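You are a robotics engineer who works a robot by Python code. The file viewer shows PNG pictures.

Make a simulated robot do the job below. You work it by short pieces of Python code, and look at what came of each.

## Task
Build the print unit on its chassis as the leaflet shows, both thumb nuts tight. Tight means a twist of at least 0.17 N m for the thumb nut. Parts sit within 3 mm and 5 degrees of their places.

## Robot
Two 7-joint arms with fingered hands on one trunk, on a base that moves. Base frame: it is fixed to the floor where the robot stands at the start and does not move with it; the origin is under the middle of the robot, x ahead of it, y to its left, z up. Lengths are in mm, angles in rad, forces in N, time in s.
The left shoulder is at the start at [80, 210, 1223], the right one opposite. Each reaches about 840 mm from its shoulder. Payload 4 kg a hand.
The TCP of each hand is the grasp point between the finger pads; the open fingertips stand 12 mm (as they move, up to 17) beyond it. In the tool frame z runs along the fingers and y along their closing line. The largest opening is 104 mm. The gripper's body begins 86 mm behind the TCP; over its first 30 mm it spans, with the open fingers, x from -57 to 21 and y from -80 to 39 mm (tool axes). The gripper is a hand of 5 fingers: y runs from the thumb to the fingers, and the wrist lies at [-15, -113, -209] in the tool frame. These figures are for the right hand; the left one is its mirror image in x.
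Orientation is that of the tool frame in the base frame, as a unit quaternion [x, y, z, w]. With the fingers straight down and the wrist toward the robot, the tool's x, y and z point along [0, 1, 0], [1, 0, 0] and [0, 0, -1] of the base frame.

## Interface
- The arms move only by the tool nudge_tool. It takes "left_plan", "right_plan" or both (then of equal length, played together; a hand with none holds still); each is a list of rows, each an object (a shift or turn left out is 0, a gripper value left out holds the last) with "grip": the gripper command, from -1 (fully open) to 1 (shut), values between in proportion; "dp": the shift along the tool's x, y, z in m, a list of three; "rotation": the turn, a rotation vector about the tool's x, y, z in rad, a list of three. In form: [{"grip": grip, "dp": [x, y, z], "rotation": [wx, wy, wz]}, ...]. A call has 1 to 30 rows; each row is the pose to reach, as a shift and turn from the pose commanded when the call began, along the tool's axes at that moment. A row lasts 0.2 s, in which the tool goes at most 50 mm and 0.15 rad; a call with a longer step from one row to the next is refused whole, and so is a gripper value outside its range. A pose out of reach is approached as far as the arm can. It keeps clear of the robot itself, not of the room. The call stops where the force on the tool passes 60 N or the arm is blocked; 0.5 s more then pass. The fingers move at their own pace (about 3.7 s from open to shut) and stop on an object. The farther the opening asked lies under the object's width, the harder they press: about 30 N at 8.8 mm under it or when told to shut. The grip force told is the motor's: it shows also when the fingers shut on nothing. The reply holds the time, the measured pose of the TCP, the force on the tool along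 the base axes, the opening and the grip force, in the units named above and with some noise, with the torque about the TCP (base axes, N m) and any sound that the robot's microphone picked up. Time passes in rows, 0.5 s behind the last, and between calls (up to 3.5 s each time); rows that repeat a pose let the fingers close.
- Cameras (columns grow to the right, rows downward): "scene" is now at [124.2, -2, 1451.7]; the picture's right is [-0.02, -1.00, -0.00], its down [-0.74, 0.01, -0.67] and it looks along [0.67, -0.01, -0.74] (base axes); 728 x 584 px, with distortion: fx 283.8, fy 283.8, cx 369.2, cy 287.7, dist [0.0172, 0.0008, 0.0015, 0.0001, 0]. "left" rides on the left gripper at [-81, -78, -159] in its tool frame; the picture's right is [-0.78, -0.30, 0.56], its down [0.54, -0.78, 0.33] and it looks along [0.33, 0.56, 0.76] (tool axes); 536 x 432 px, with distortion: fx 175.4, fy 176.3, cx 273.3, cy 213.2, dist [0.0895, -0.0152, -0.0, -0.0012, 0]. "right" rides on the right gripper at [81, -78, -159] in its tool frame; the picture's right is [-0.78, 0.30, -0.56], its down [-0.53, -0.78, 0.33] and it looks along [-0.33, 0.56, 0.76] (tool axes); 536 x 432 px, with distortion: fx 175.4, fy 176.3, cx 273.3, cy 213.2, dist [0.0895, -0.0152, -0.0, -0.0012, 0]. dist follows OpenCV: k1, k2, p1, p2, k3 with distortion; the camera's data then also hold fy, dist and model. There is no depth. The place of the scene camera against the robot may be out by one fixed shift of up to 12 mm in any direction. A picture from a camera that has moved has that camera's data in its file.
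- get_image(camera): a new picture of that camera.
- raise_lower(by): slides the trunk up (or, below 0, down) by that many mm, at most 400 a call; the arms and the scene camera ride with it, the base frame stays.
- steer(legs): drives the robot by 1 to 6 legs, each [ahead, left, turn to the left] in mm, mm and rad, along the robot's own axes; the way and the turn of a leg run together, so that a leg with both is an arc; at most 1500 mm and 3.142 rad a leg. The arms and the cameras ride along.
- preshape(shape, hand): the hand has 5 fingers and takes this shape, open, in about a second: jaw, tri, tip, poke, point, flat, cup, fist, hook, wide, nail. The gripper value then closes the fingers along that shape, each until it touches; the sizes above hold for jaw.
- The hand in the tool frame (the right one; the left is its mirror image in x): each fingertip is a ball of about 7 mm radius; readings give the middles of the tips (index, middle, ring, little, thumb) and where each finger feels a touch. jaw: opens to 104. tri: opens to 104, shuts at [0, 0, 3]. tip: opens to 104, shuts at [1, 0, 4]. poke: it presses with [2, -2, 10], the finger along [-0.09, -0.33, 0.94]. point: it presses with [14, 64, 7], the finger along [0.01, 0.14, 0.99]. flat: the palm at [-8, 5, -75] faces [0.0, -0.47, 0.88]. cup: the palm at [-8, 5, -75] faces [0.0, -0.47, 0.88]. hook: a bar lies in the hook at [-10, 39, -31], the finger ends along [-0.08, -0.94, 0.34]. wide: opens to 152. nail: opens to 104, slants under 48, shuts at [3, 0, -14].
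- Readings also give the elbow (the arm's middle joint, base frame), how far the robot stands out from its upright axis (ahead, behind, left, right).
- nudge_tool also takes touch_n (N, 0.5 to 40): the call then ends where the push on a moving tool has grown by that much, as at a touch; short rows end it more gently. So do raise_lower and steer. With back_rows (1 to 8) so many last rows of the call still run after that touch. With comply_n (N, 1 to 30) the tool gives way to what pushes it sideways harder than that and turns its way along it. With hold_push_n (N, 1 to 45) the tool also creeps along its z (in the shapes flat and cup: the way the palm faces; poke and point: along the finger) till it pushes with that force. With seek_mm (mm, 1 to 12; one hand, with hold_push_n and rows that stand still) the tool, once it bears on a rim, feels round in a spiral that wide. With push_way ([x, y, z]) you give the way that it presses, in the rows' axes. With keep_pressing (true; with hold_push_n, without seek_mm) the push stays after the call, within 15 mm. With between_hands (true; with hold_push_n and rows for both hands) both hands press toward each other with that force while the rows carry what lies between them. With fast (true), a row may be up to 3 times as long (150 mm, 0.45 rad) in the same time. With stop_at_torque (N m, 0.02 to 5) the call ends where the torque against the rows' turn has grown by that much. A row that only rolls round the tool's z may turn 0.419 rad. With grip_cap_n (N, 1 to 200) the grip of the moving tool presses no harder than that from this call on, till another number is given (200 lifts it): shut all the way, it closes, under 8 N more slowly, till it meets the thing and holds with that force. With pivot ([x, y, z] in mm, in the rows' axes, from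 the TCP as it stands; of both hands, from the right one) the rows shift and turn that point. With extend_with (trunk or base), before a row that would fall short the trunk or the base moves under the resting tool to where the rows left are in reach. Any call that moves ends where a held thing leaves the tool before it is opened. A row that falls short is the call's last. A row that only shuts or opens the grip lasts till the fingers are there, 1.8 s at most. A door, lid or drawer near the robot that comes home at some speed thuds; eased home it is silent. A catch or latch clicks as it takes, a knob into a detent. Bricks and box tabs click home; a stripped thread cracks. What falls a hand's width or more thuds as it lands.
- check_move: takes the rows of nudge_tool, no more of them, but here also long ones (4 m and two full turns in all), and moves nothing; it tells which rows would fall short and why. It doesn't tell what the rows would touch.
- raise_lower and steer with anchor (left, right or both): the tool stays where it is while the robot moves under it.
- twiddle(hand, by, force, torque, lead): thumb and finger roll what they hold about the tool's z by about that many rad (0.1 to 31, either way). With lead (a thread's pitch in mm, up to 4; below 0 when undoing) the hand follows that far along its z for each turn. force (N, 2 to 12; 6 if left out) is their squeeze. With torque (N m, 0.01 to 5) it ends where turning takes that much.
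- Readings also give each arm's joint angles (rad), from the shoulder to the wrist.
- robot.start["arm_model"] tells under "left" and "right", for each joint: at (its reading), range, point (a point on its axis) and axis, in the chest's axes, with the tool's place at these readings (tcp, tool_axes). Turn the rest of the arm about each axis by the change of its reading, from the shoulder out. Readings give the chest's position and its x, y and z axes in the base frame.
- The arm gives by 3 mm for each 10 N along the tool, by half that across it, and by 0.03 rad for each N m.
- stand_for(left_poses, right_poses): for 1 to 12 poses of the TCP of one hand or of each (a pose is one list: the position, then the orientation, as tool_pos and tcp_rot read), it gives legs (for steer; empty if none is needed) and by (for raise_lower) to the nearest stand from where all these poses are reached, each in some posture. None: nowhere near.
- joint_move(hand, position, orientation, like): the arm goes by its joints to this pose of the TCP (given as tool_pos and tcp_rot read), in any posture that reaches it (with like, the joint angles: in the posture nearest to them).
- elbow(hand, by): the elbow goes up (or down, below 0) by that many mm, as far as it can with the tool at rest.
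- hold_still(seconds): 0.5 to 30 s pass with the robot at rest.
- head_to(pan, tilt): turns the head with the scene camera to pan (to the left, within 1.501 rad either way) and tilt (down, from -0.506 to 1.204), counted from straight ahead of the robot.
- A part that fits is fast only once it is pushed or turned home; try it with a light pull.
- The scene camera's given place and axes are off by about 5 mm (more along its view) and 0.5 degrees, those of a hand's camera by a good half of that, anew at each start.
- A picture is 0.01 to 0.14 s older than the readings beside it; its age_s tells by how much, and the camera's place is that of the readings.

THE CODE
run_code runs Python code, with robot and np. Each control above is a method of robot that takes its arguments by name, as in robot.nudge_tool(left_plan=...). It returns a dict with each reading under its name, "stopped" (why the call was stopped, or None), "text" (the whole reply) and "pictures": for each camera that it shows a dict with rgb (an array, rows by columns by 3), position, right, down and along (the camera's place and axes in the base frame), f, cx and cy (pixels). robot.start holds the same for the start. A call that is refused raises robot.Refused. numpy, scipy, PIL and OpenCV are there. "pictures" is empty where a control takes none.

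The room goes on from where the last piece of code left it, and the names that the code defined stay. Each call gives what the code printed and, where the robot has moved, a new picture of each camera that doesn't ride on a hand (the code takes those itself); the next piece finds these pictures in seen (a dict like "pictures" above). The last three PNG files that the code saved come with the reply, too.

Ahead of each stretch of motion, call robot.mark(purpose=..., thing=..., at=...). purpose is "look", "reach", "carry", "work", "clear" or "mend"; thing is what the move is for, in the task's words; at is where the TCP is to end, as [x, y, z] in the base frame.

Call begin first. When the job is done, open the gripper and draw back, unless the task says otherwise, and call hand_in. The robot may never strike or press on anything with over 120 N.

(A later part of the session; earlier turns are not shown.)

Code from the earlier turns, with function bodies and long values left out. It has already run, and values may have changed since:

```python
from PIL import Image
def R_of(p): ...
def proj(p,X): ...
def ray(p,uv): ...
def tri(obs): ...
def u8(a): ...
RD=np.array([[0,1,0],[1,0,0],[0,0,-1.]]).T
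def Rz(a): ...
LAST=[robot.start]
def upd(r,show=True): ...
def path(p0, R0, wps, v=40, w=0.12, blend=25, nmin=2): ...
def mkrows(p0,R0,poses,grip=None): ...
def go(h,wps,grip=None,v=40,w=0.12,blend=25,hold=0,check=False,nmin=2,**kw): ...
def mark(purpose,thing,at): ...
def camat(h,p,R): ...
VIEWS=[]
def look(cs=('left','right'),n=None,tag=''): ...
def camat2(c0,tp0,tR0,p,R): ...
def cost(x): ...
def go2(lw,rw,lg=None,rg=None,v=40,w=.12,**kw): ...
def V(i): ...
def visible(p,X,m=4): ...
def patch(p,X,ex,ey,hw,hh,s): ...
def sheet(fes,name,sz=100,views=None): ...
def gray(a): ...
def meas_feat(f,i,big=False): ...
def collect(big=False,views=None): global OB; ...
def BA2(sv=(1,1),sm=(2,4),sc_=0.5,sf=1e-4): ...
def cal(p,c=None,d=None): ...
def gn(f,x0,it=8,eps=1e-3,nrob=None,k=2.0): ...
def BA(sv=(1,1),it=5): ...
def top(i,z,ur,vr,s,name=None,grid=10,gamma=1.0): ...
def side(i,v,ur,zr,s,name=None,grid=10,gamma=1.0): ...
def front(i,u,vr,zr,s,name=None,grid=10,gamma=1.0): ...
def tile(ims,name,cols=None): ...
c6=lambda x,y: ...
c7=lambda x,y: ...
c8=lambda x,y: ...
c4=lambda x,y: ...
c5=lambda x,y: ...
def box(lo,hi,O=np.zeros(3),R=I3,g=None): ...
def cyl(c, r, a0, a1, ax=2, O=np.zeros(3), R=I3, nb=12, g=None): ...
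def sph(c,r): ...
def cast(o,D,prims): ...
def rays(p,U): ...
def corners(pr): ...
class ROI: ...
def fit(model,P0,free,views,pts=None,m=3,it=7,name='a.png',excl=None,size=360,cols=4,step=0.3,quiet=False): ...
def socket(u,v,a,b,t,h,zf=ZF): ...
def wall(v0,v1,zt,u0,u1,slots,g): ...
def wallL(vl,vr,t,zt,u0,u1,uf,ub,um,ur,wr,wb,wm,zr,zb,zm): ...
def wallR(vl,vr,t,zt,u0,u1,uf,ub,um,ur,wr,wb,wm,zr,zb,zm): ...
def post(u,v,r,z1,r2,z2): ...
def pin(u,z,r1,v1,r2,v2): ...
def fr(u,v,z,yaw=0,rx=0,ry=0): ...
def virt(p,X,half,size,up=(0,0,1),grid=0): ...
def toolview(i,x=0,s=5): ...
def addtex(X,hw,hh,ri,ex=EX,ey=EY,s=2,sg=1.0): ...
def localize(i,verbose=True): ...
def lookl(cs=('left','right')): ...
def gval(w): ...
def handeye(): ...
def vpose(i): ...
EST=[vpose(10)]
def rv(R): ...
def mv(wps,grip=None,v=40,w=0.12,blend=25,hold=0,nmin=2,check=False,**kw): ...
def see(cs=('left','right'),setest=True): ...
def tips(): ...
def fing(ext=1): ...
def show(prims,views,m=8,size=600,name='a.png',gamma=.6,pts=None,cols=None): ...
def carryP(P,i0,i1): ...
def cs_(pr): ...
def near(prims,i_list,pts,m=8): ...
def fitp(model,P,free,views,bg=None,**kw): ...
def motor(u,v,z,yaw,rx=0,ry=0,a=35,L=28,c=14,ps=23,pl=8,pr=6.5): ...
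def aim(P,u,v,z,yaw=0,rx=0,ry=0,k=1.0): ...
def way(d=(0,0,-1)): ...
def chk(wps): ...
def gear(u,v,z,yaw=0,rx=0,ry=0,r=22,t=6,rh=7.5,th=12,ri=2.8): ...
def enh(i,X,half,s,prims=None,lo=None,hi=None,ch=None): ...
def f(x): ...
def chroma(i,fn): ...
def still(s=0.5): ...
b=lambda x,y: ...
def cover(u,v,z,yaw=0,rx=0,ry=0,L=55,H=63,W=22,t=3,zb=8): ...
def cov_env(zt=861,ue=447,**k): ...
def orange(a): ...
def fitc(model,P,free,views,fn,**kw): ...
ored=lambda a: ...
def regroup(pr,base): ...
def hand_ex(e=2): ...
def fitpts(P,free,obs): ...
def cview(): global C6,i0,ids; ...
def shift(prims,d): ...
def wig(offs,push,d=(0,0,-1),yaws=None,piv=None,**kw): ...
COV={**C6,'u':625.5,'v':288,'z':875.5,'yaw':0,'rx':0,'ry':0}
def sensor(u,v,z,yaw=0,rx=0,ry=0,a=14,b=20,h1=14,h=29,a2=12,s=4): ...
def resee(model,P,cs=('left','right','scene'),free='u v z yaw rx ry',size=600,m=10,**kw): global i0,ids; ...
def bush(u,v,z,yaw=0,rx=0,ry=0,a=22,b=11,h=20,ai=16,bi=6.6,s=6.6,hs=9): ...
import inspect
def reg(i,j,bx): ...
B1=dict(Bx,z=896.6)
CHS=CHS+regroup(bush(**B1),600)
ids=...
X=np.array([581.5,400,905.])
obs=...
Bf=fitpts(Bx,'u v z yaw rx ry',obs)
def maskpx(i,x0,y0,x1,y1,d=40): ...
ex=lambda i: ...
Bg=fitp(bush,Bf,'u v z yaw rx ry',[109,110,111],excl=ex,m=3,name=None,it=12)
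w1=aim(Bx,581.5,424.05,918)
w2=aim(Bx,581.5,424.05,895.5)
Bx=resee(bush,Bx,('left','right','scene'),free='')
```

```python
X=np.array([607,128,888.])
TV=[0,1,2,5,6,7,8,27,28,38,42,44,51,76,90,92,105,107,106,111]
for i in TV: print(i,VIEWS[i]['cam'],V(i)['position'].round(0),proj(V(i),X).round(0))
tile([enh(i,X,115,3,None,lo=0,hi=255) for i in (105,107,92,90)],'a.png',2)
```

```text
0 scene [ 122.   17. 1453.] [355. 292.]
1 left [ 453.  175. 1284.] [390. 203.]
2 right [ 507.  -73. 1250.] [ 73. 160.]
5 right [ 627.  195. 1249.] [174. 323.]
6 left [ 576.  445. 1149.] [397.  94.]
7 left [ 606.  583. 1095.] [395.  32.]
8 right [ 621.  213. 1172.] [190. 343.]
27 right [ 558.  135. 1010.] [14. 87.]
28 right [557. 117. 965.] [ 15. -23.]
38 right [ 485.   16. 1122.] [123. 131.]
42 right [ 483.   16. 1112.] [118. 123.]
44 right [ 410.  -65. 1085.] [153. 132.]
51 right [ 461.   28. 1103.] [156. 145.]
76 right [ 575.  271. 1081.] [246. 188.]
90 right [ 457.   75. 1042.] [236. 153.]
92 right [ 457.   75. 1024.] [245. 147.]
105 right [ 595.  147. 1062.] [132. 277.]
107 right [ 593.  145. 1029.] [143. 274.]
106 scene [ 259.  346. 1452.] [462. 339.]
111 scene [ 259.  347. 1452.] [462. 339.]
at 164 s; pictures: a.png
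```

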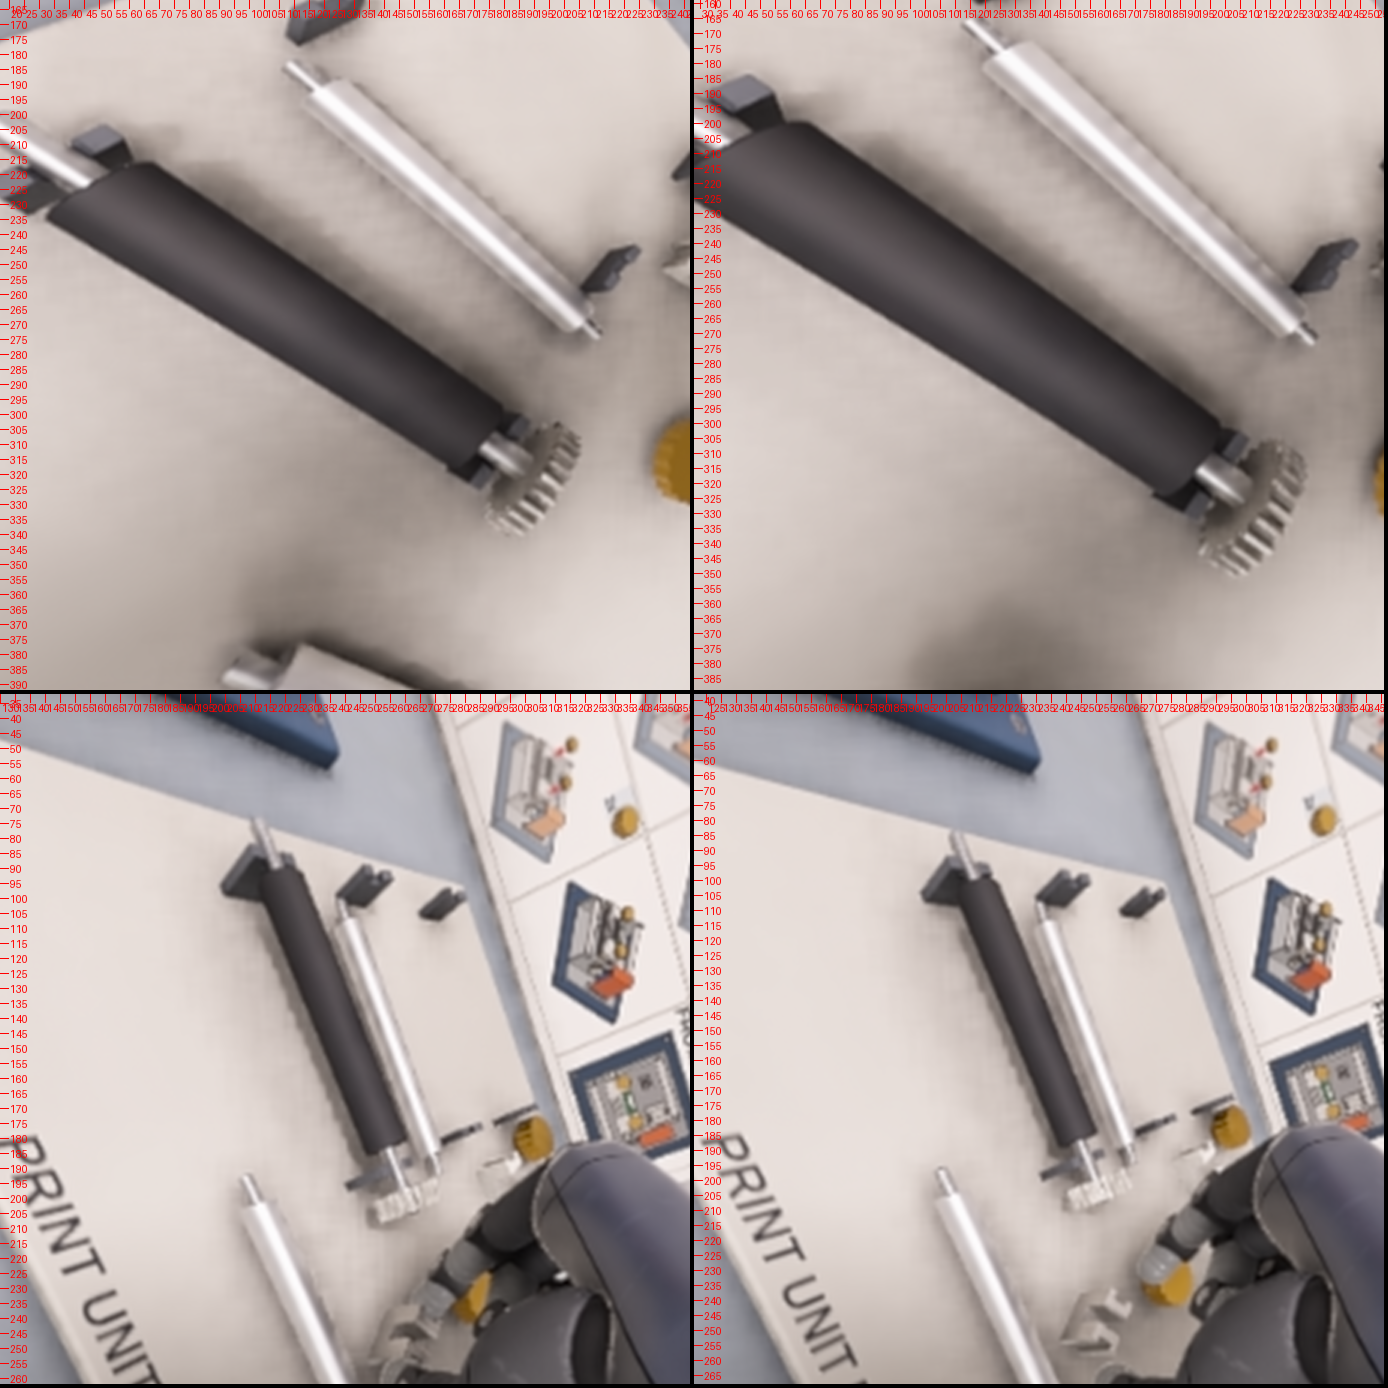

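```python
def roller(u,v,z,yaw=0,rx=0,ry=0,r=9,L=94,rs=3,e=66,g0=63,g1=70,rg=13):
    O,R=fr(u,v,z,yaw,rx,ry)
    return [cyl([0,0],r,-L/2,L/2,1,O,R,12),cyl([0,0],rs,-g0,e,1,O,R,12),cyl([0,0],rg,-g1,-g0,1,O,R,8)]
def rod(u,v,z,yaw=0,rx=0,ry=0,r=6,L=102,rs=2.5,e=60):
    O,R=fr(u,v,z,yaw,rx,ry)
    return [cyl([0,0],r,-L/2,L/2,1,O,R,16),cyl([0,0],rs,-e,e,1,O,R,10)]
a=tri([(V(105),np.array([175,309.])),(V(92),np.array([258.5,183]))]);print(a)
a=tri([(V(105),np.array([12,202.])),(V(92),np.array([215.5,74]))]);print(a)
RO=dict(u=607,v=133,z=891,yaw=0,rx=0,ry=0,r=9,L=94,rs=3,e=66,g0=63,g1=70,rg=13)
vs=[105,107,92,90,76,51,111]
RO=fit(roller,RO,'u v z yaw r L',vs,m=4,name=None)
RO=fit(roller,RO,'u v z yaw rx r L e g0 g1 rg rs',vs,m=3,size=480)
```

```text
(array([605.288,  87.376, 889.141]), [array([-0.2, -0. ]), array([0.1, 0.1])])
(array([606.046, 199.949, 888.917]), [array([-0., -0.]), array([0., 0.])])
rms 25.5 u=606.89(0.02) v=133.35(0.04) z=888.03(0.05) yaw=0.09(0.02) r=8.35(0.02) L=101.25(0.09)
rms 23.2 u=606.94(0.02) v=134.75(0.05) z=887.55(0.06) yaw=0.06(0.02) rx=-0.30(0.05) r=8.55(0.02) L=103.29(0.09) e=65.07(0.17) g0=62.57(0.09) g1=74.52(0.20) rg=14.94(0.09) rs=2.32(0.05)
at 164 s; pictures: none, as the robot has not moved
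```

View a.png

```text
The path a.png is not an absolute path, it should start with `/`. Maybe you meant /a.png?
```

```python
tile(fit.ims[:6],'b.png',3)
import os;print(os.getcwd())
```

```text
/workdir/runs/start0
at 164 s; pictures: none, as the robot has not moved
```

View /workdir/runs/start0/b.png

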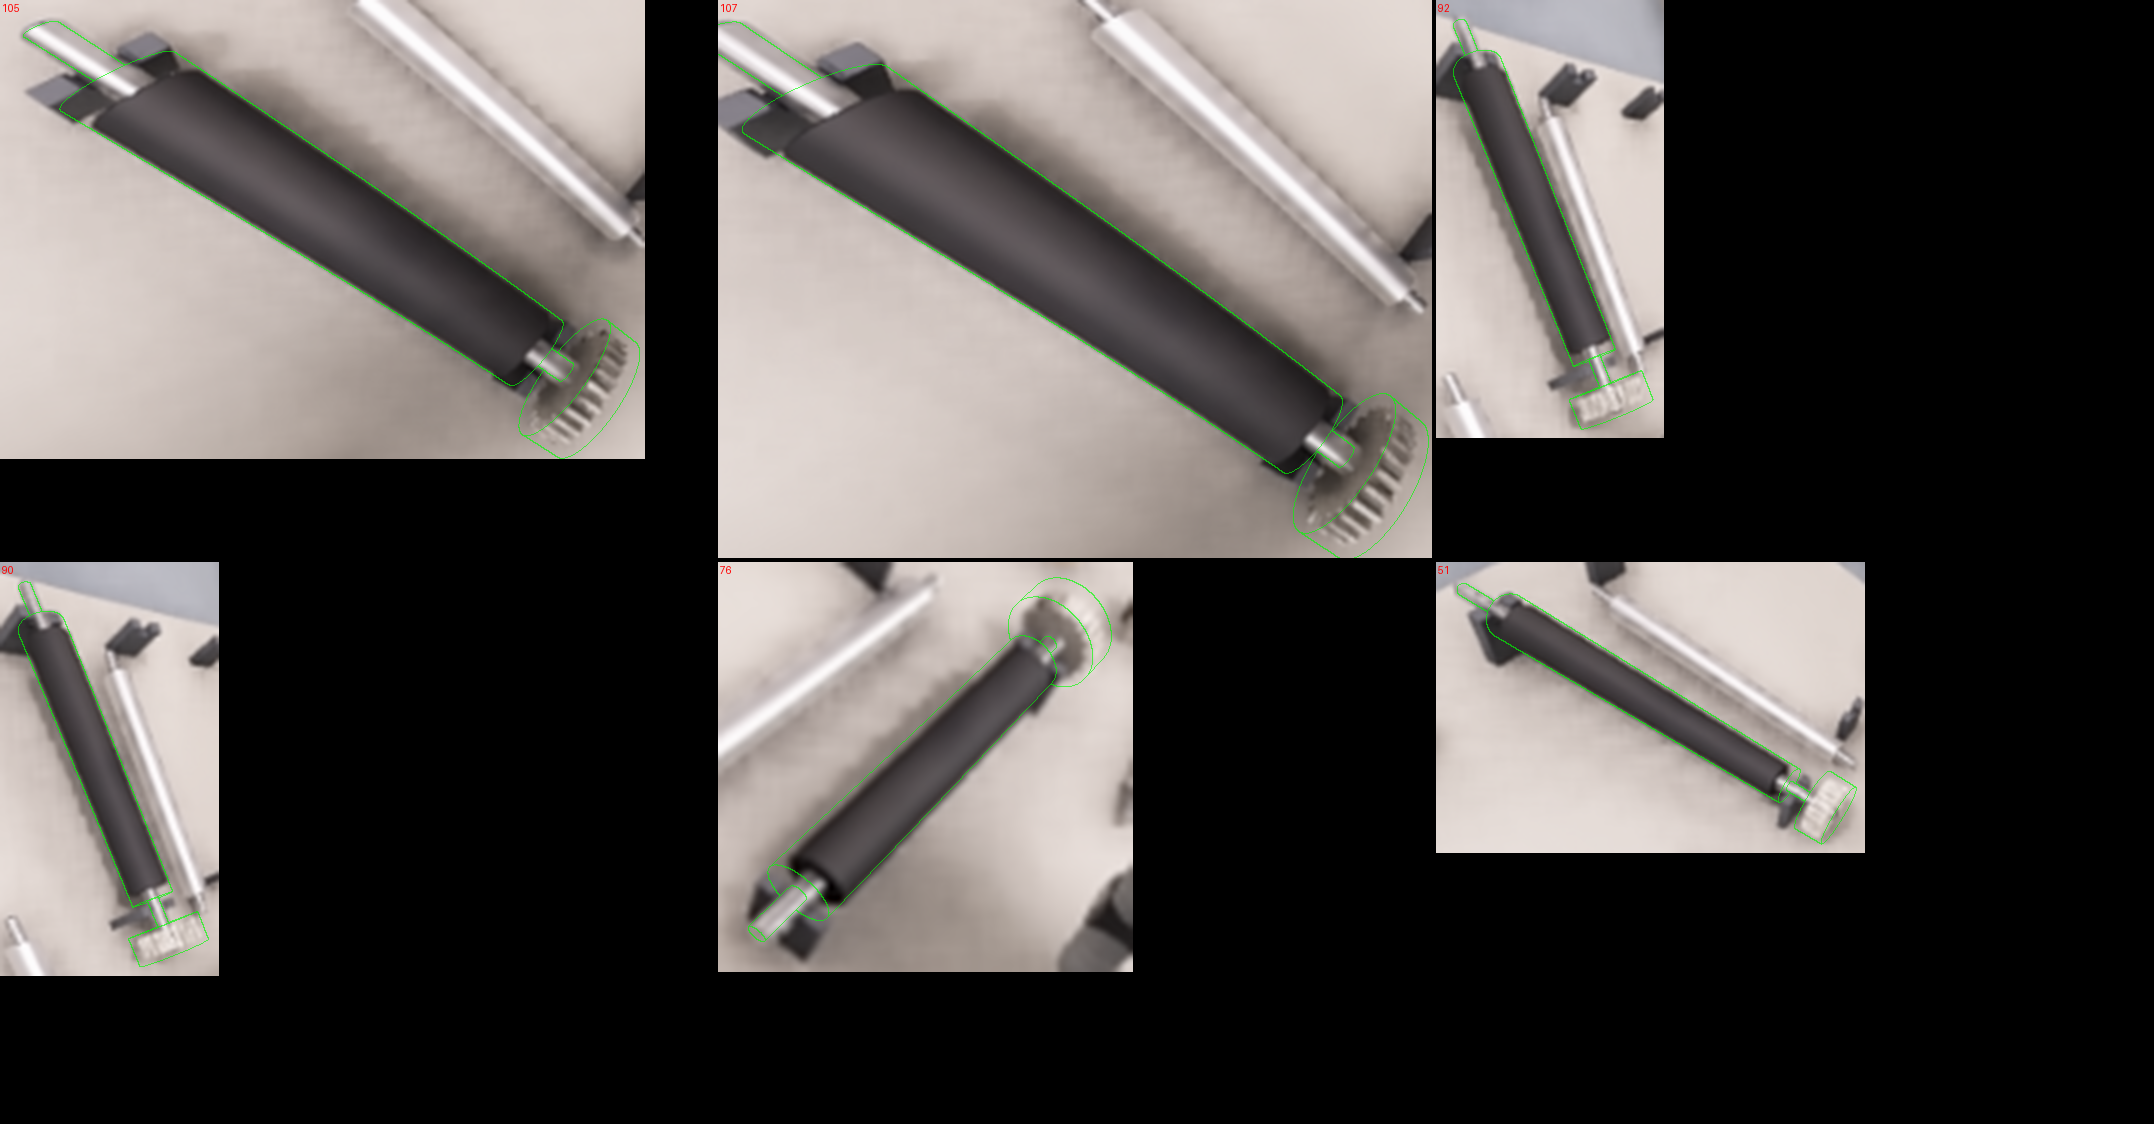

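```python
print(len(fit.ims),[i.size for i in fit.ims])
tile(fit.ims[:6],'ro1.png',3)
```

```text
7 [(645, 459), (714, 558), (228, 438), (219, 414), (415, 410), (429, 291), (444, 144)]
at 164 s; pictures: none, as the robot has not moved
```

```python
def rollerc(c1=186,c2=82,cw=12,ct=1.8,ch=889,cs=4.5,**k):
    out=roller(**k);u=k['u']
    for c in (c1,c2):
        out+=[box([u-cw,c-ct,867.6],[u+cw,c+ct,884.5],g=10+int(c>100)),box([u-cw,c-ct,884.5],[u-cs,c+ct,ch],g=10+int(c>100)),box([u+cs,c-ct,884.5],[u+cw,c+ct,ch],g=10+int(c>100))]
    return out
RC=dict(RO,L=94,v=134.7,rs=3,rg=13,g0=64,g1=72,rx=0,r=8.2,z=888,c1=186.5,c2=82.5,cw=11,ct=1.8,ch=889,cs=4.5)
RC=fit(rollerc,RC,'c1 c2 cw ct ch cs',vs,m=3,name=None,it=5)
RC=fit(rollerc,RC,'u v z yaw rx r L e g0 g1 rg c1 c2 cw ct ch',vs,m=2,size=400,name=None)
tile(fit.ims[:6],'a.png',3)
RO={k:RC[k] for k in RO}
R1_=dict(u=649,v=131.5,z=873.6,yaw=0,rx=0,ry=0,r=6,L=102,rs=2.5,e=60)
R2_=dict(R1_,u=557,v=36.5)
ims=show(rod(**R1_),[105,107,92,51,76,111],name=None,size=330)+show(rod(**R2_),[92,90,51,76,111,38],name=None,size=330)
tile(ims,'b.png',4)
```

```text
rms 18.7 c1=189.37(0.03) c2=79.05(0.06) cw=9.14(0.03) ct=1.82(0.03) ch=886.56(0.11) cs=6.54(0.12)
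rms 16.7 u=606.95(0.01) v=134.01(0.04) z=887.48(0.04) yaw=0.07(0.01) rx=0.06(0.04) r=8.52(0.01) L=95.45(0.08) e=64.33(0.09) g0=61.90(0.07) g1=73.76(0.16) rg=15.14(0.07) c1=189.66(0.02) c2=79.11(0.06) cw=9.02(0.02) ct=2.15(0.02) ch=887.36(0.10)
at 164 s; pictures: b.png
```

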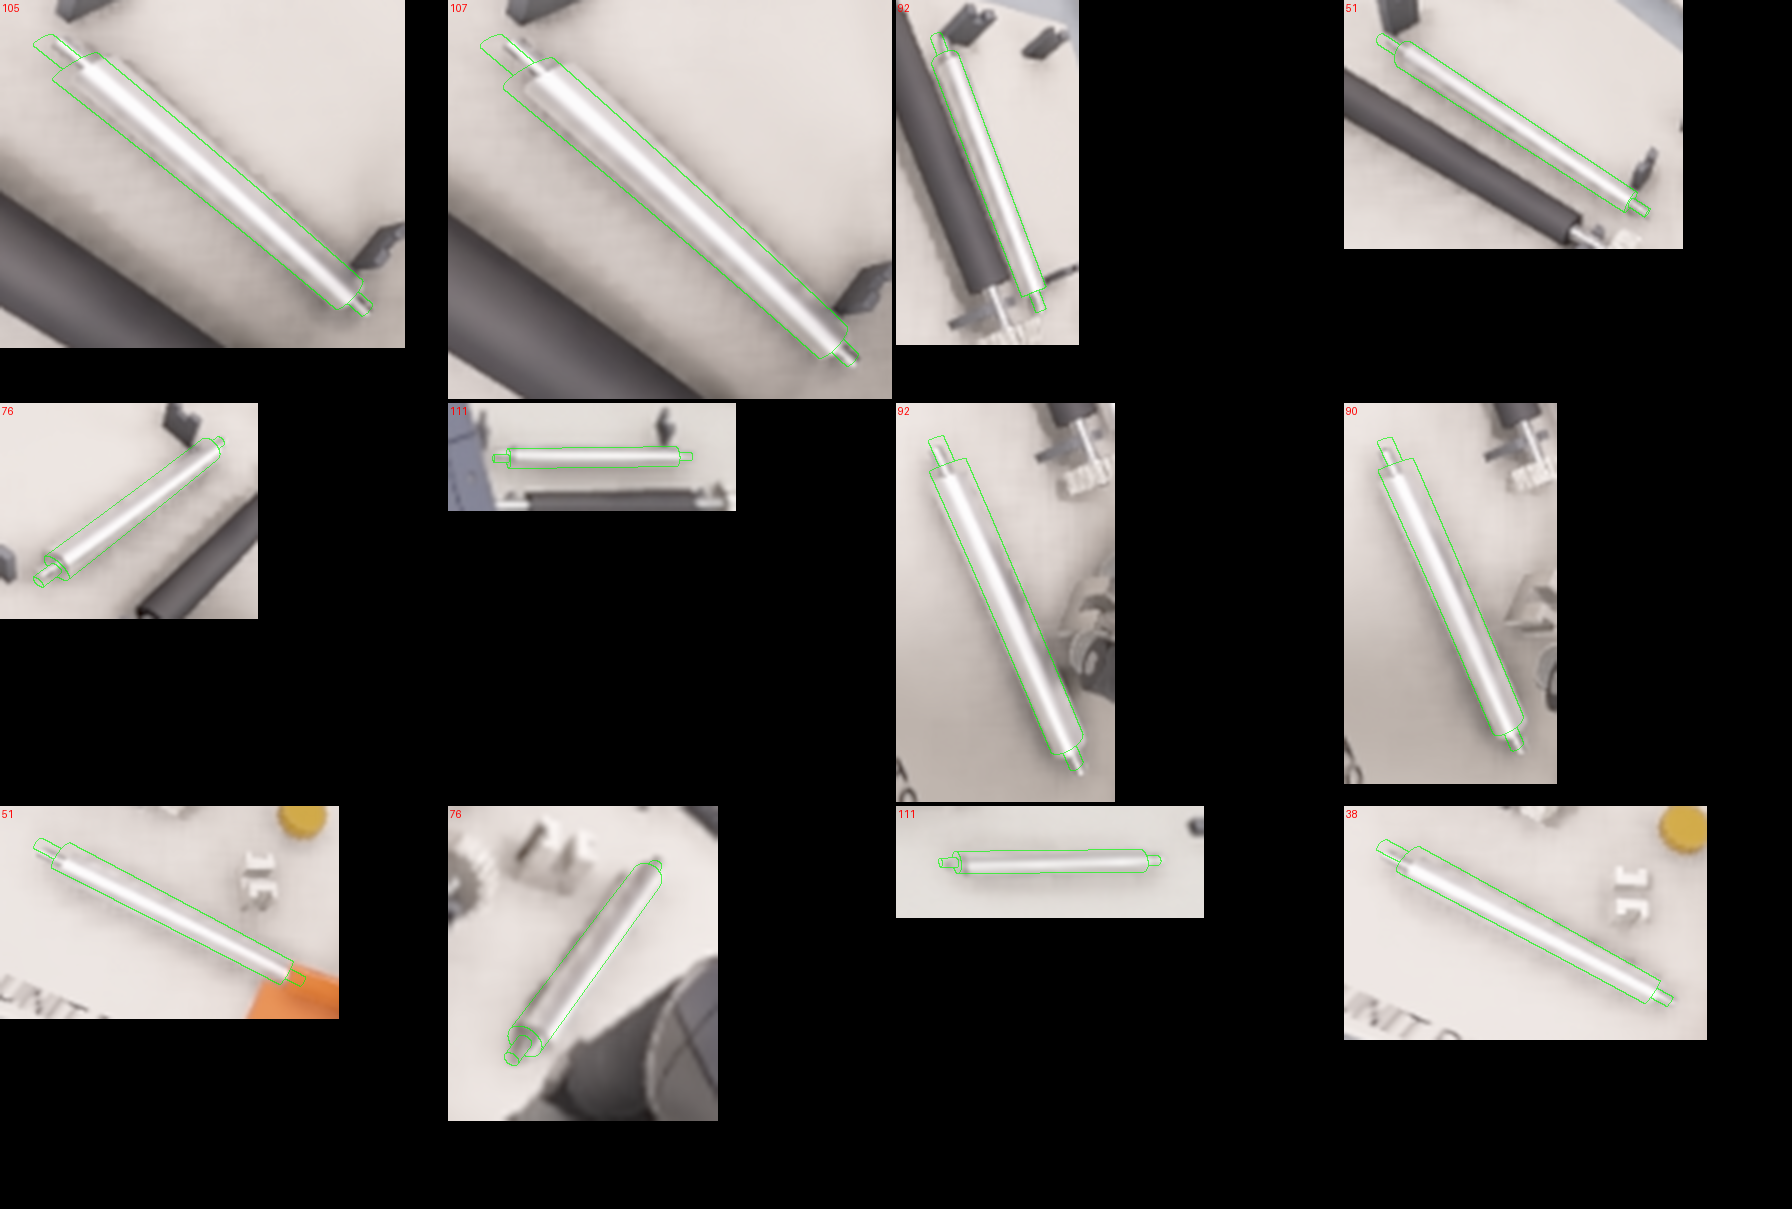

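```python
_tile=tile
def tile(ims,name,cols=None):
    _tile(ims,name,cols);im=Image.open(name)
    if max(im.size)>1990: s=1990/max(im.size);im.resize((int(im.size[0]*s),int(im.size[1]*s)),Image.LANCZOS).save(name)
R1_=fit(rod,dict(R1_,r=5,z=872.6,L=100,e=59,v=130.5,yaw=-1),'u v z yaw r L e',[105,107,92,51,76,111],m=2,name=None,size=330);ims=fit.ims
R2_=fit(rod,dict(R2_,r=5,z=872.6,L=100,e=59,v=34.5,yaw=1),'u v z yaw r L e',[92,90,51,76,111,38],m=2,name=None,size=330);ims=ims+fit.ims
tile(ims,'b.png',4)
RO.update(rg=13,g0=63.5,g1=71.5)
tile([enh(i,np.array([607,76,888.]),28,8,roller(**RO)) for i in (105,107,92,51,76,111)],'a.png',3)
```

```text
rms 15.1 u=647.74(0.03) v=129.60(0.06) z=873.36(0.05) yaw=-1.54(0.02) r=3.74(0.03) L=101.17(0.16) e=60.13(0.11)
rms 13.2 u=557.25(0.03) v=33.54(0.06) z=872.33(0.05) yaw=1.05(0.02) r=5.10(0.04) L=101.29(0.15) e=59.40(0.14)
at 164 s; pictures: b.png, a.png
```

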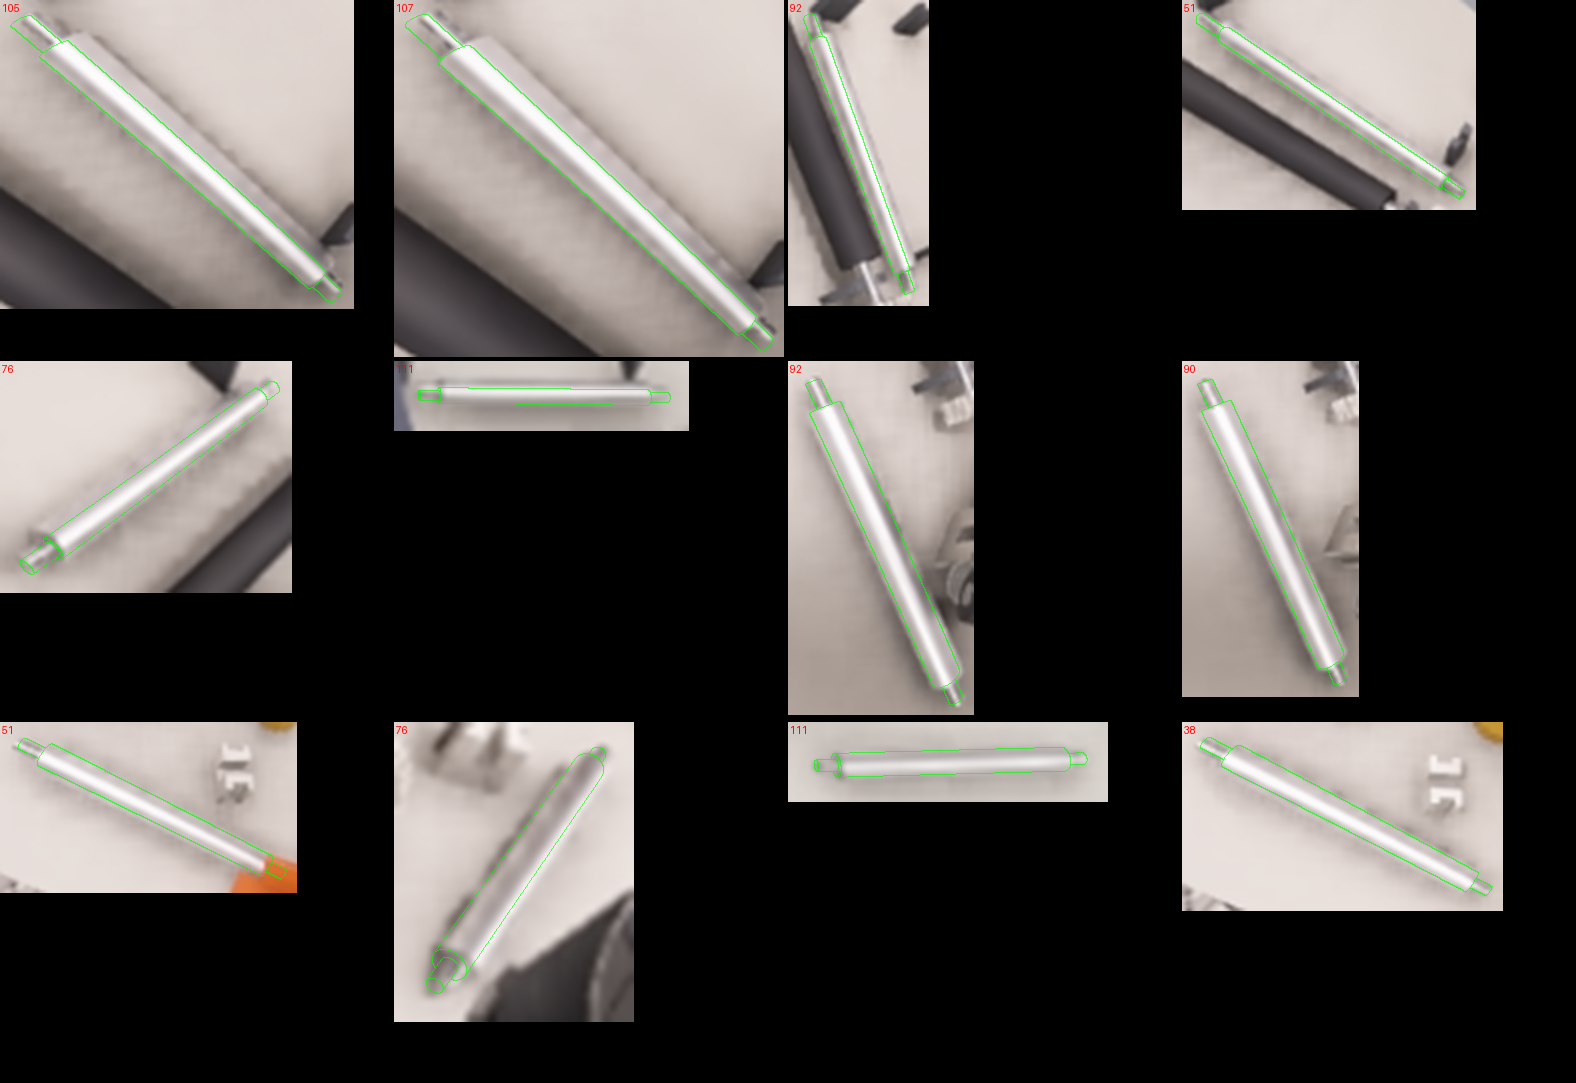

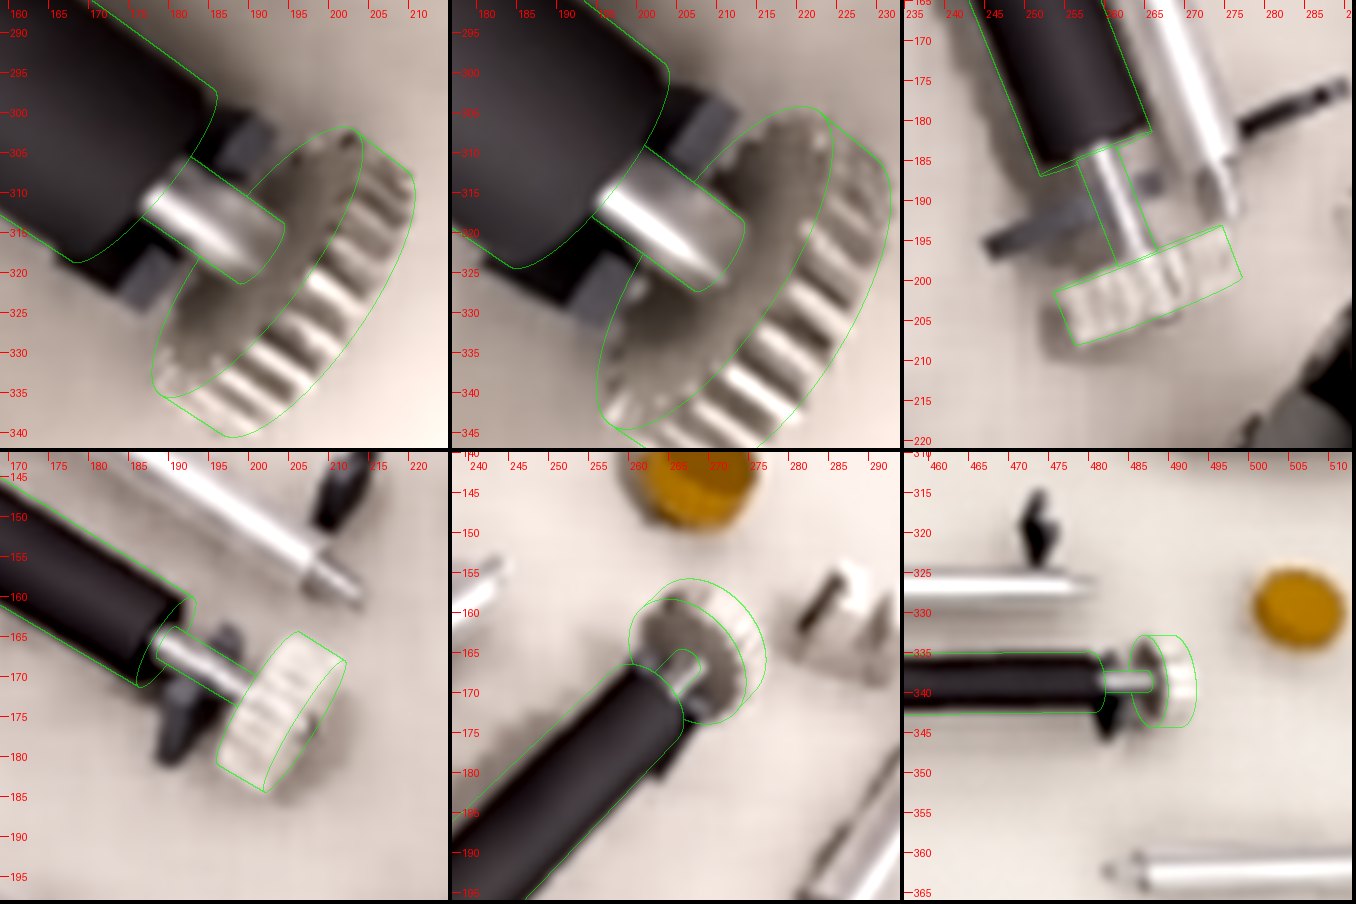

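```python
RO.update(v=134.3,L=94.6,r=8.4,rg=12.7,g0=63.7,g1=71.7,yaw=0,rx=0)
p0,R0=EST[0]
mark('clear','bearing',p0+[0,0,45])
r=mv(None,gval(22),hold=0)
pg=np.array([606.95,131,887.5+3.3]);Rg=RD
pre=pg+[0,0,45]
wps=[(p0+[-5,0,52],R0),(np.array([592,270,975.]),Rz(40)@RD),(pre,Rg)]
if chk(wps+[(pg,Rg)]):
    mark('reach','platen roller',pg)
    r=mv(wps,lambda p: gval(22) if p[1]>415 and p[2]<950 else gval(60),v=40)
    upd(robot.preshape(shape='tri',hand='right'));print(LAST[0]['right_fingertips'])
    ids=see(('left','right','scene'))
    B2=dict(B1,v=424.0)
    ims=show(bush(**B2)+CHS,[ids[0],ids[2]],m=10,pts=cs_(bush(**B2)),name=None,size=450)+show(roller(**RO),ids[1:],name=None,size=450)
    tile(ims,'a.png',2)
    P=fitp(bush,B2,'u v z',[ids[0],ids[2]],name=None)
    tile([Image.fromarray(u8(np.asarray(V(i)['rgb']))) for i in ids[:2]],'b.png')
```

```text
right T [582.2 423.8 914.7] rot [-5.7 -7.8 87.8] F [ 0.6 -0.6 -0.2] M [ 0.   -0.01 -0.02] w 20.8 g 0.0 stop None t 165.2
    {'left_mean force': [0.12, 0.2, -0.12], 'right_mean force': [-0.03, 0.03, 0.71]}
    read-aim [-0.2 -1.6  0.3] [ 0.04  0.07 -0.03]
every row is in reach
right T [608.5 128.9 935.6] rot [-0.1  0.4  0.1] F [ 0.4 -0.2  0.2] M [-0.02  0.01 -0.01] w 59.8 g 0.1 stop None t 169.3
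    read-aim [ 1.6 -2.1 -0.2] [-0.11  0.4   0.14]
right T [609.  130.1 934.4] rot [-0.1  0.4  0.2] F [-0.6 -0.1 -0.6] M [-0.01  0.03  0.02] w 100.9 g 0.1 stop None t 170.2
[[7.6, 58.1, 3.3], [-9.0, 56.8, 3.8], [-24.6, -7.0, -55.7], [-37.2, -8.0, -61.8], [0.2, -58.7, 2.4]]
views [(115, 'left'), (116, 'right'), (117, 'scene')]
loc 115 left 19 chi 1.2 [ 0.78  1.3   0.81  0.83  0.89 -1.05] [0.17 0.09 0.12]
loc 116 right 10 chi 1.1 [ 0.92  0.24 -0.26  1.19  1.2  -0.41] [0.15 0.17 0.2 ]
loc 117 scene 22 chi 0.9 [ 0.02  0.15  0.01 -0.09  0.02  0.03] [0.26 0.32 0.4 ]
vis pose [608.09 129.59 934.23] vis-aim [ 1.14 -1.41 -1.57] [-0.2   0.31  0.11]
rms 15.3 u=581.64(0.04) v=423.85(0.11) z=897.65(0.13)
at 170 s; pictures: scene, a.png, b.png
```

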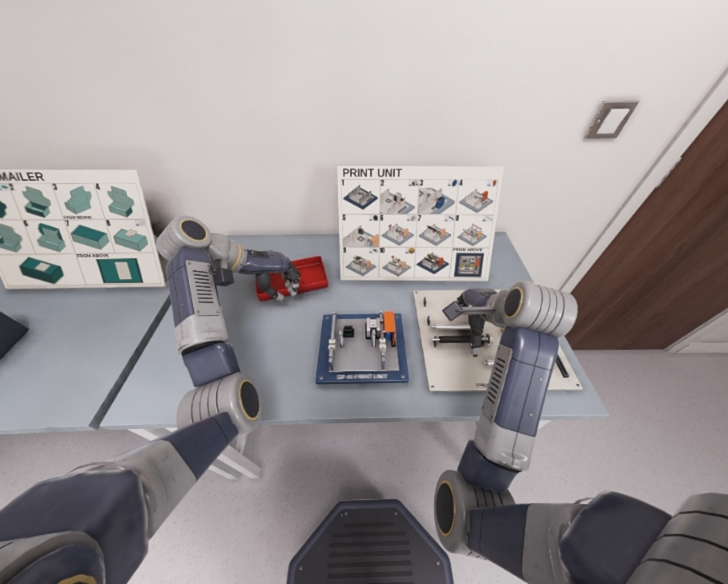

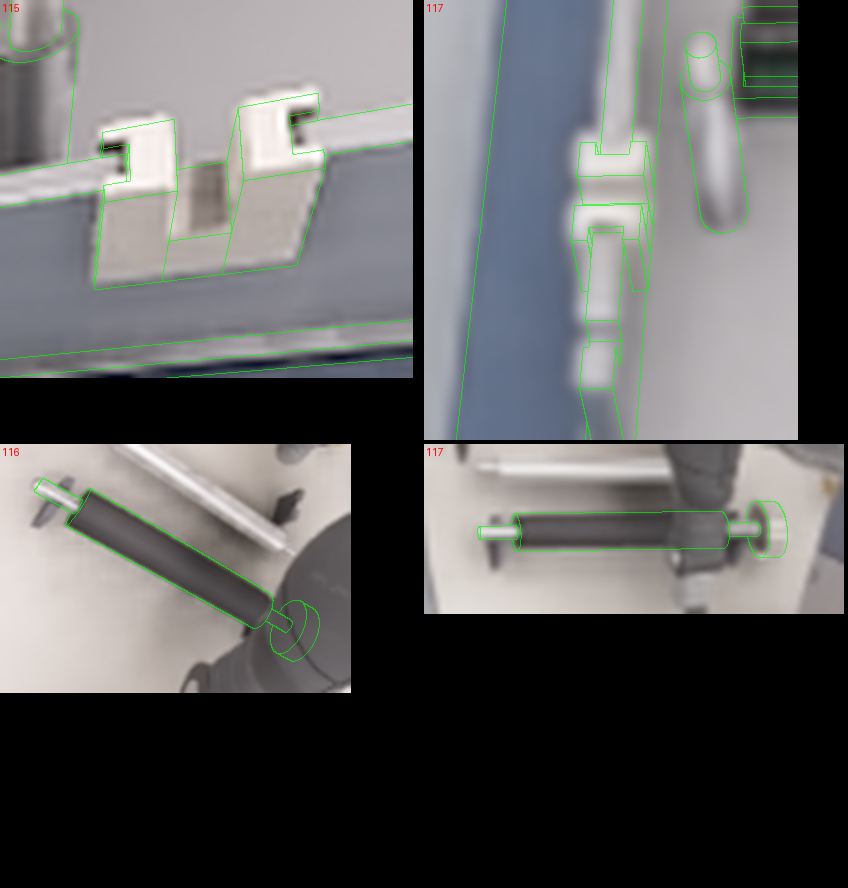

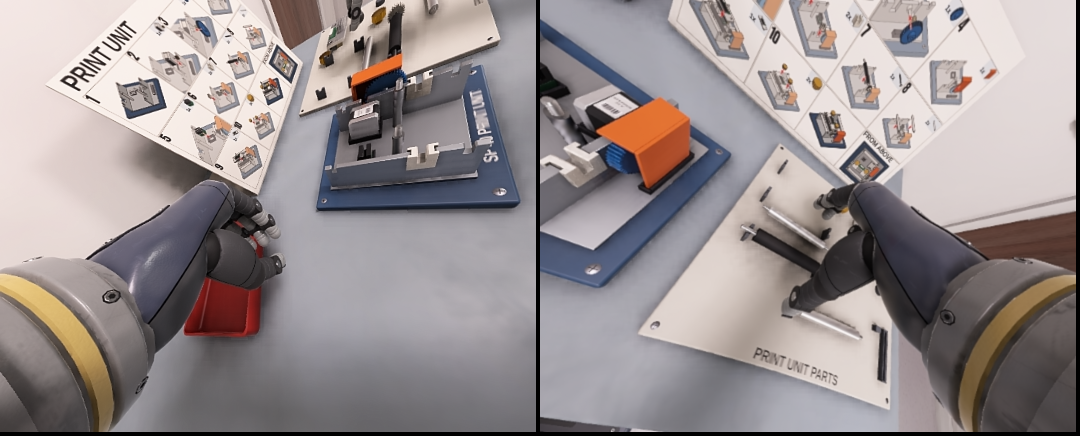

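```python
P=fitp(bush,B1,'u v z',[103,104,115,116,117],name=None,size=400);ims=fit.ims
P=fitp(bush,P,'u v z h hs',[103,104,115,116,117],name=None,size=400);ims=fit.ims
P2=fitp(bush,dict(B2,z=897.3),'u z h hs',[115,117],name=None,size=400);ims=ims+fit.ims
Pc=fitp(cover,COV,'u v z yaw rx ry',[115,116,117],bg=[],name=None,size=400);ims=ims+fit.ims
tile(ims,'a.png',4)
```

```text
rms 18.1 u=581.13(0.03) v=314.09(0.03) z=897.70(0.03)
rms 18.3 u=581.10(0.03) v=314.04(0.03) z=898.01(0.12) h=19.48(0.13) hs=8.56(0.32)
rms 15.3 u=581.67(0.03) z=897.86(0.16) h=19.81(0.16) hs=8.91(0.34)
rms 31.2 u=627.60(0.13) v=289.91(0.11) z=875.24(0.08) yaw=-0.02(0.14) rx=1.81(0.12) ry=-1.37(0.13)
at 170 s; pictures: a.png
```

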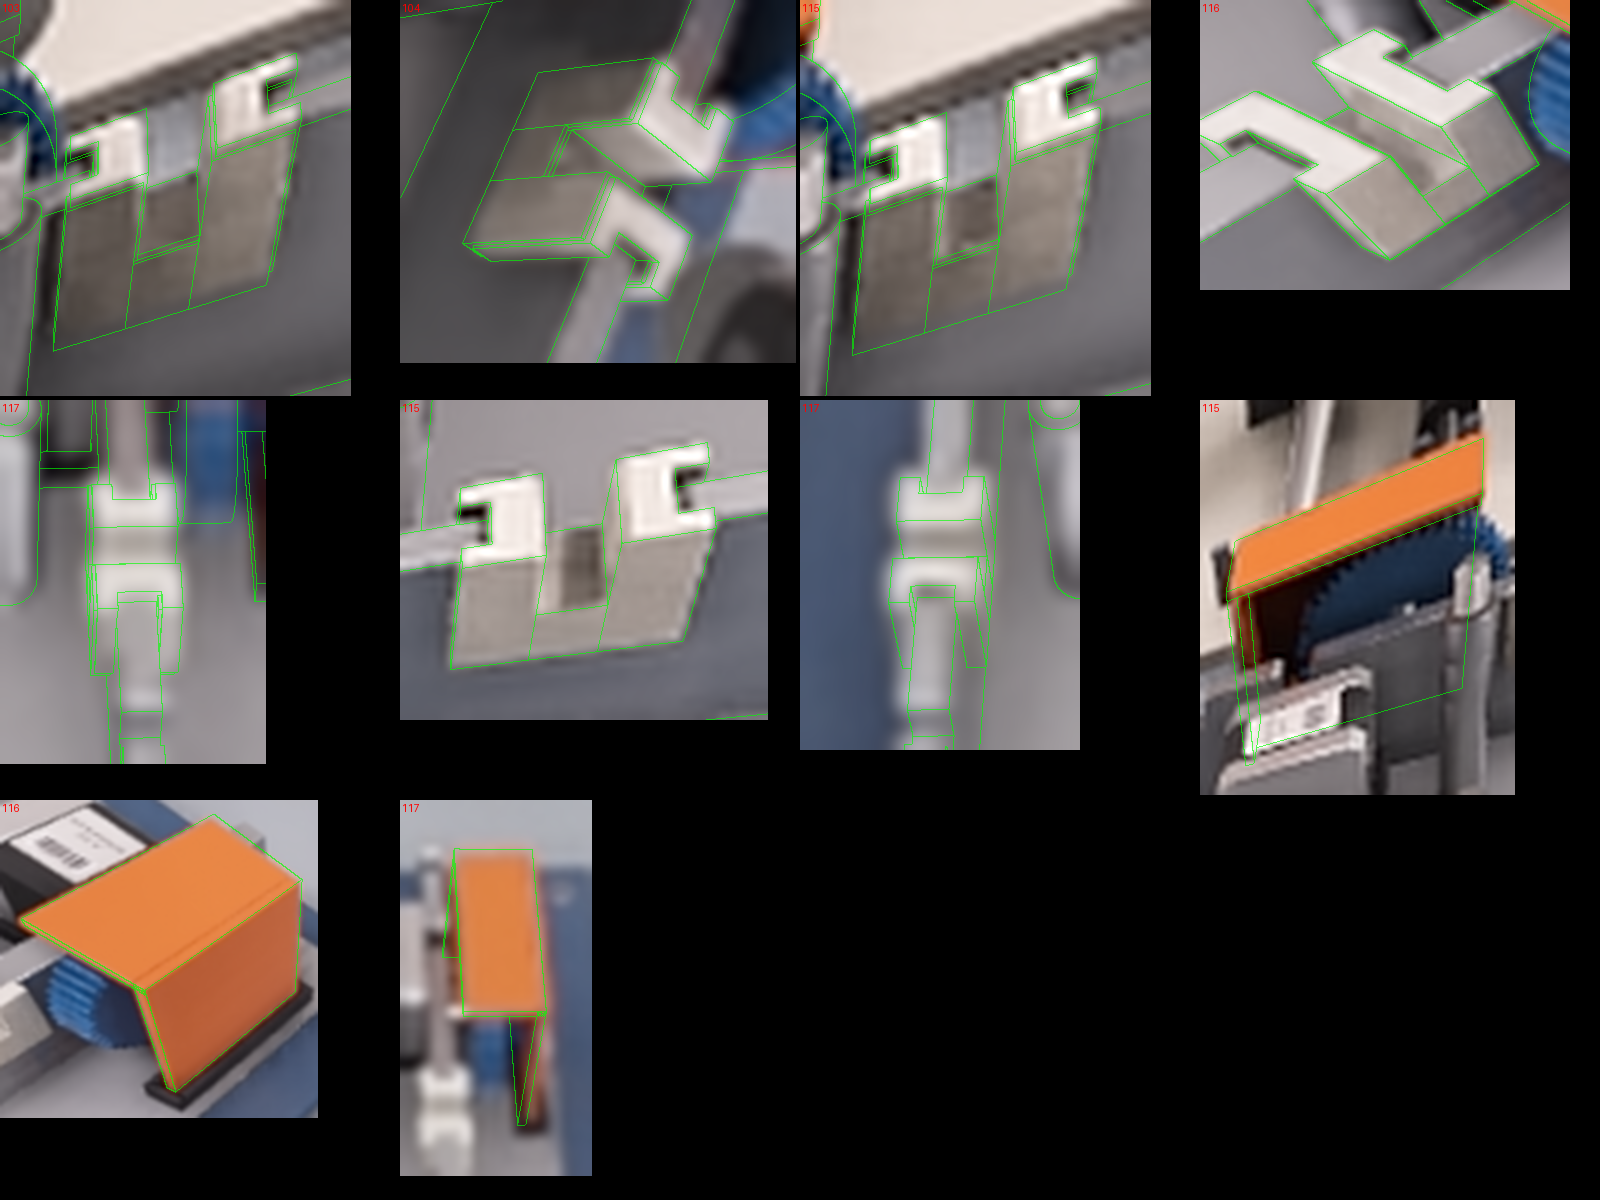

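```python
CHS=CHS[:-7]
B1.update(u=581.15,v=314.1,z=897.7);B2.update(u=581.65,v=423.85,z=897.7)
CHS=CHS+regroup(bush(**B1),600)+regroup(bush(**B2),700)
r=mv([(pg,Rg)],gval(32),v=4,touch_n=4);print(r['right_fingertips'])
if not r['stopped']:
    r=mv(None,1,hold=1,grip_cap_n=12);print(r['right_touch'],r['right_fingertips'])
    ids=see(('right','scene'));i0=ids[0]
    show(roller(**RO),ids,m=10)
```

```text
right T [605.9 131.5 890.4] rot [ 0.5 -0.1  0.1] F [-0.2  0.1 -0.4] M [0.01 0.   0.01] w 31.7 g 0.0 stop None t 173.2
    read-aim [-1.   0.5 -0.4] [ 0.5  -0.12  0.14]
[[9.3, 22.6, 4.3], [-9.9, 22.5, 3.7], [-24.6, -7.0, -55.7], [-37.2, -8.0, -61.8], [-0.3, -23.6, 2.6]]
right T [606.3 131.5 890.1] rot [ 0.5 -0.1  0.1] F [ 1.9  0.1 -1. ] M [ 0.02 -0.02 -0.04] w 12.0 g 11.9 stop None t 175.1
    {'left_mean force': [0.0, 0.15, -0.01], 'right_mean force': [0.76, -0.08, -0.19], 'right_touch': [[8.4, 8.8, 3.7], [-8.5, 7.9, 4.3], None, None, [0.0, -8.0, 3.7]]}
    read-aim [-0.6  0.5 -0.7] [ 0.5  -0.12  0.14]
[[8.4, 8.8, 3.7], [-8.5, 7.9, 4.3], None, None, [0.0, -8.0, 3.7]] [[8.1, 12.9, 4.1], [-9.2, 13.6, 4.4], [-25.5, -6.6, -63.1], [-36.3, -8.1, -67.6], [-0.4, -13.0, 2.5]]
views [(118, 'right'), (119, 'scene')]
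loc 118 right 9 chi 0.9 [ 0.31  0.38 -0.17  0.02  0.48 -1.18] [0.13 0.14 0.18]
loc 119 scene 22 chi 1.0 [ 0.21  0.3  -0.06 -0.13  0.03 -0.26] [0.27 0.35 0.4 ]
vis pose [607.05 131.07 890.54] vis-aim [ 0.1   0.07 -0.26] [ 0.36 -0.05  0.14]
at 175 s; pictures: scene, a.png
```

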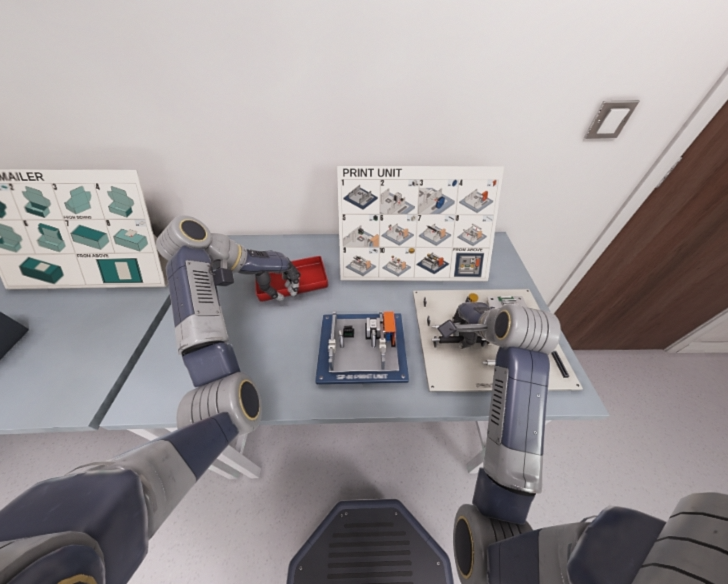

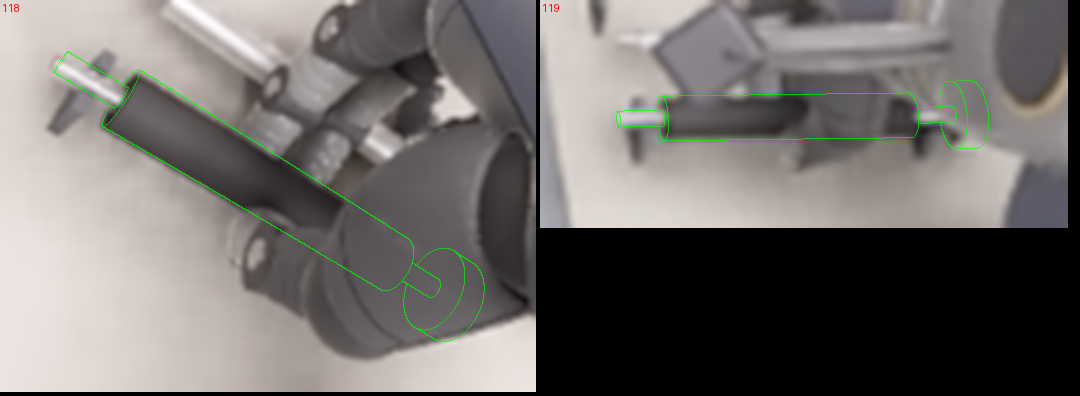

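```python
Rx_=dict(RO)
pa,Ra=aim(Rx_,577,369,929,-0.27,0,0)
p0,R0=EST[0]
wps=[(p0+[0,0,25],R0),(p0+[-15,15,72],R0),(pa+[-3,0,35],Ra),(pa,Ra)]
if chk(wps+[(pa-[-4,0,19],Ra)]):
    mark('carry','platen roller',pa+[4.4,0,-19])
    r=mv(wps,v=28);print(r['right_fingertips'])
    Rx_=resee(roller,Rx_,('left','right','scene'),free='')
```

```text
every row is in reach
right T [576.9 365.9 932.8] rot [ 0.3 -0.2 -0.3] F [ 0.6 -0.4  0.3] M [0.01 0.04 0.  ] w 11.7 g 12.0 stop None t 178.4
    {'right_touch': [[7.7, 7.8, 4.3], [-9.2, 8.4, 4.6], None, None, [0.3, -8.8, 3.2]]}
    read-aim [-0.2  0.1  0.7] [-0.1  -0.17 -0.22]
[[8.1, 12.9, 4.1], [-9.2, 13.6, 4.4], [-24.9, -4.8, -65.1], [-37.0, -4.8, -70.7], [0.0, -14.5, 3.4]]
views [(120, 'left'), (121, 'right'), (122, 'scene')]
loc 120 left 17 chi 1.1 [ 0.63  1.41  0.7   0.91  0.5  -1.22] [0.17 0.11 0.13]
loc 121 right 13 chi 0.9 [ 0.67 -0.76  1.25  0.45 -0.38  1.91] [0.12 0.11 0.21]
loc 122 scene 19 chi 0.5 [ 0.12  0.28  0.14  0.04  0.12 -0.43] [0.36 0.44 0.4 ]
vis pose [577.68 365.93 932.53] vis-aim [0.6  0.17 0.47] [-0.08  0.09 -0.07]
pred u=577.60 v=369.16 z=929.47 yaw=-0.34 rx=-0.08 ry=0.09
at 178 s; pictures: scene, a.png
```

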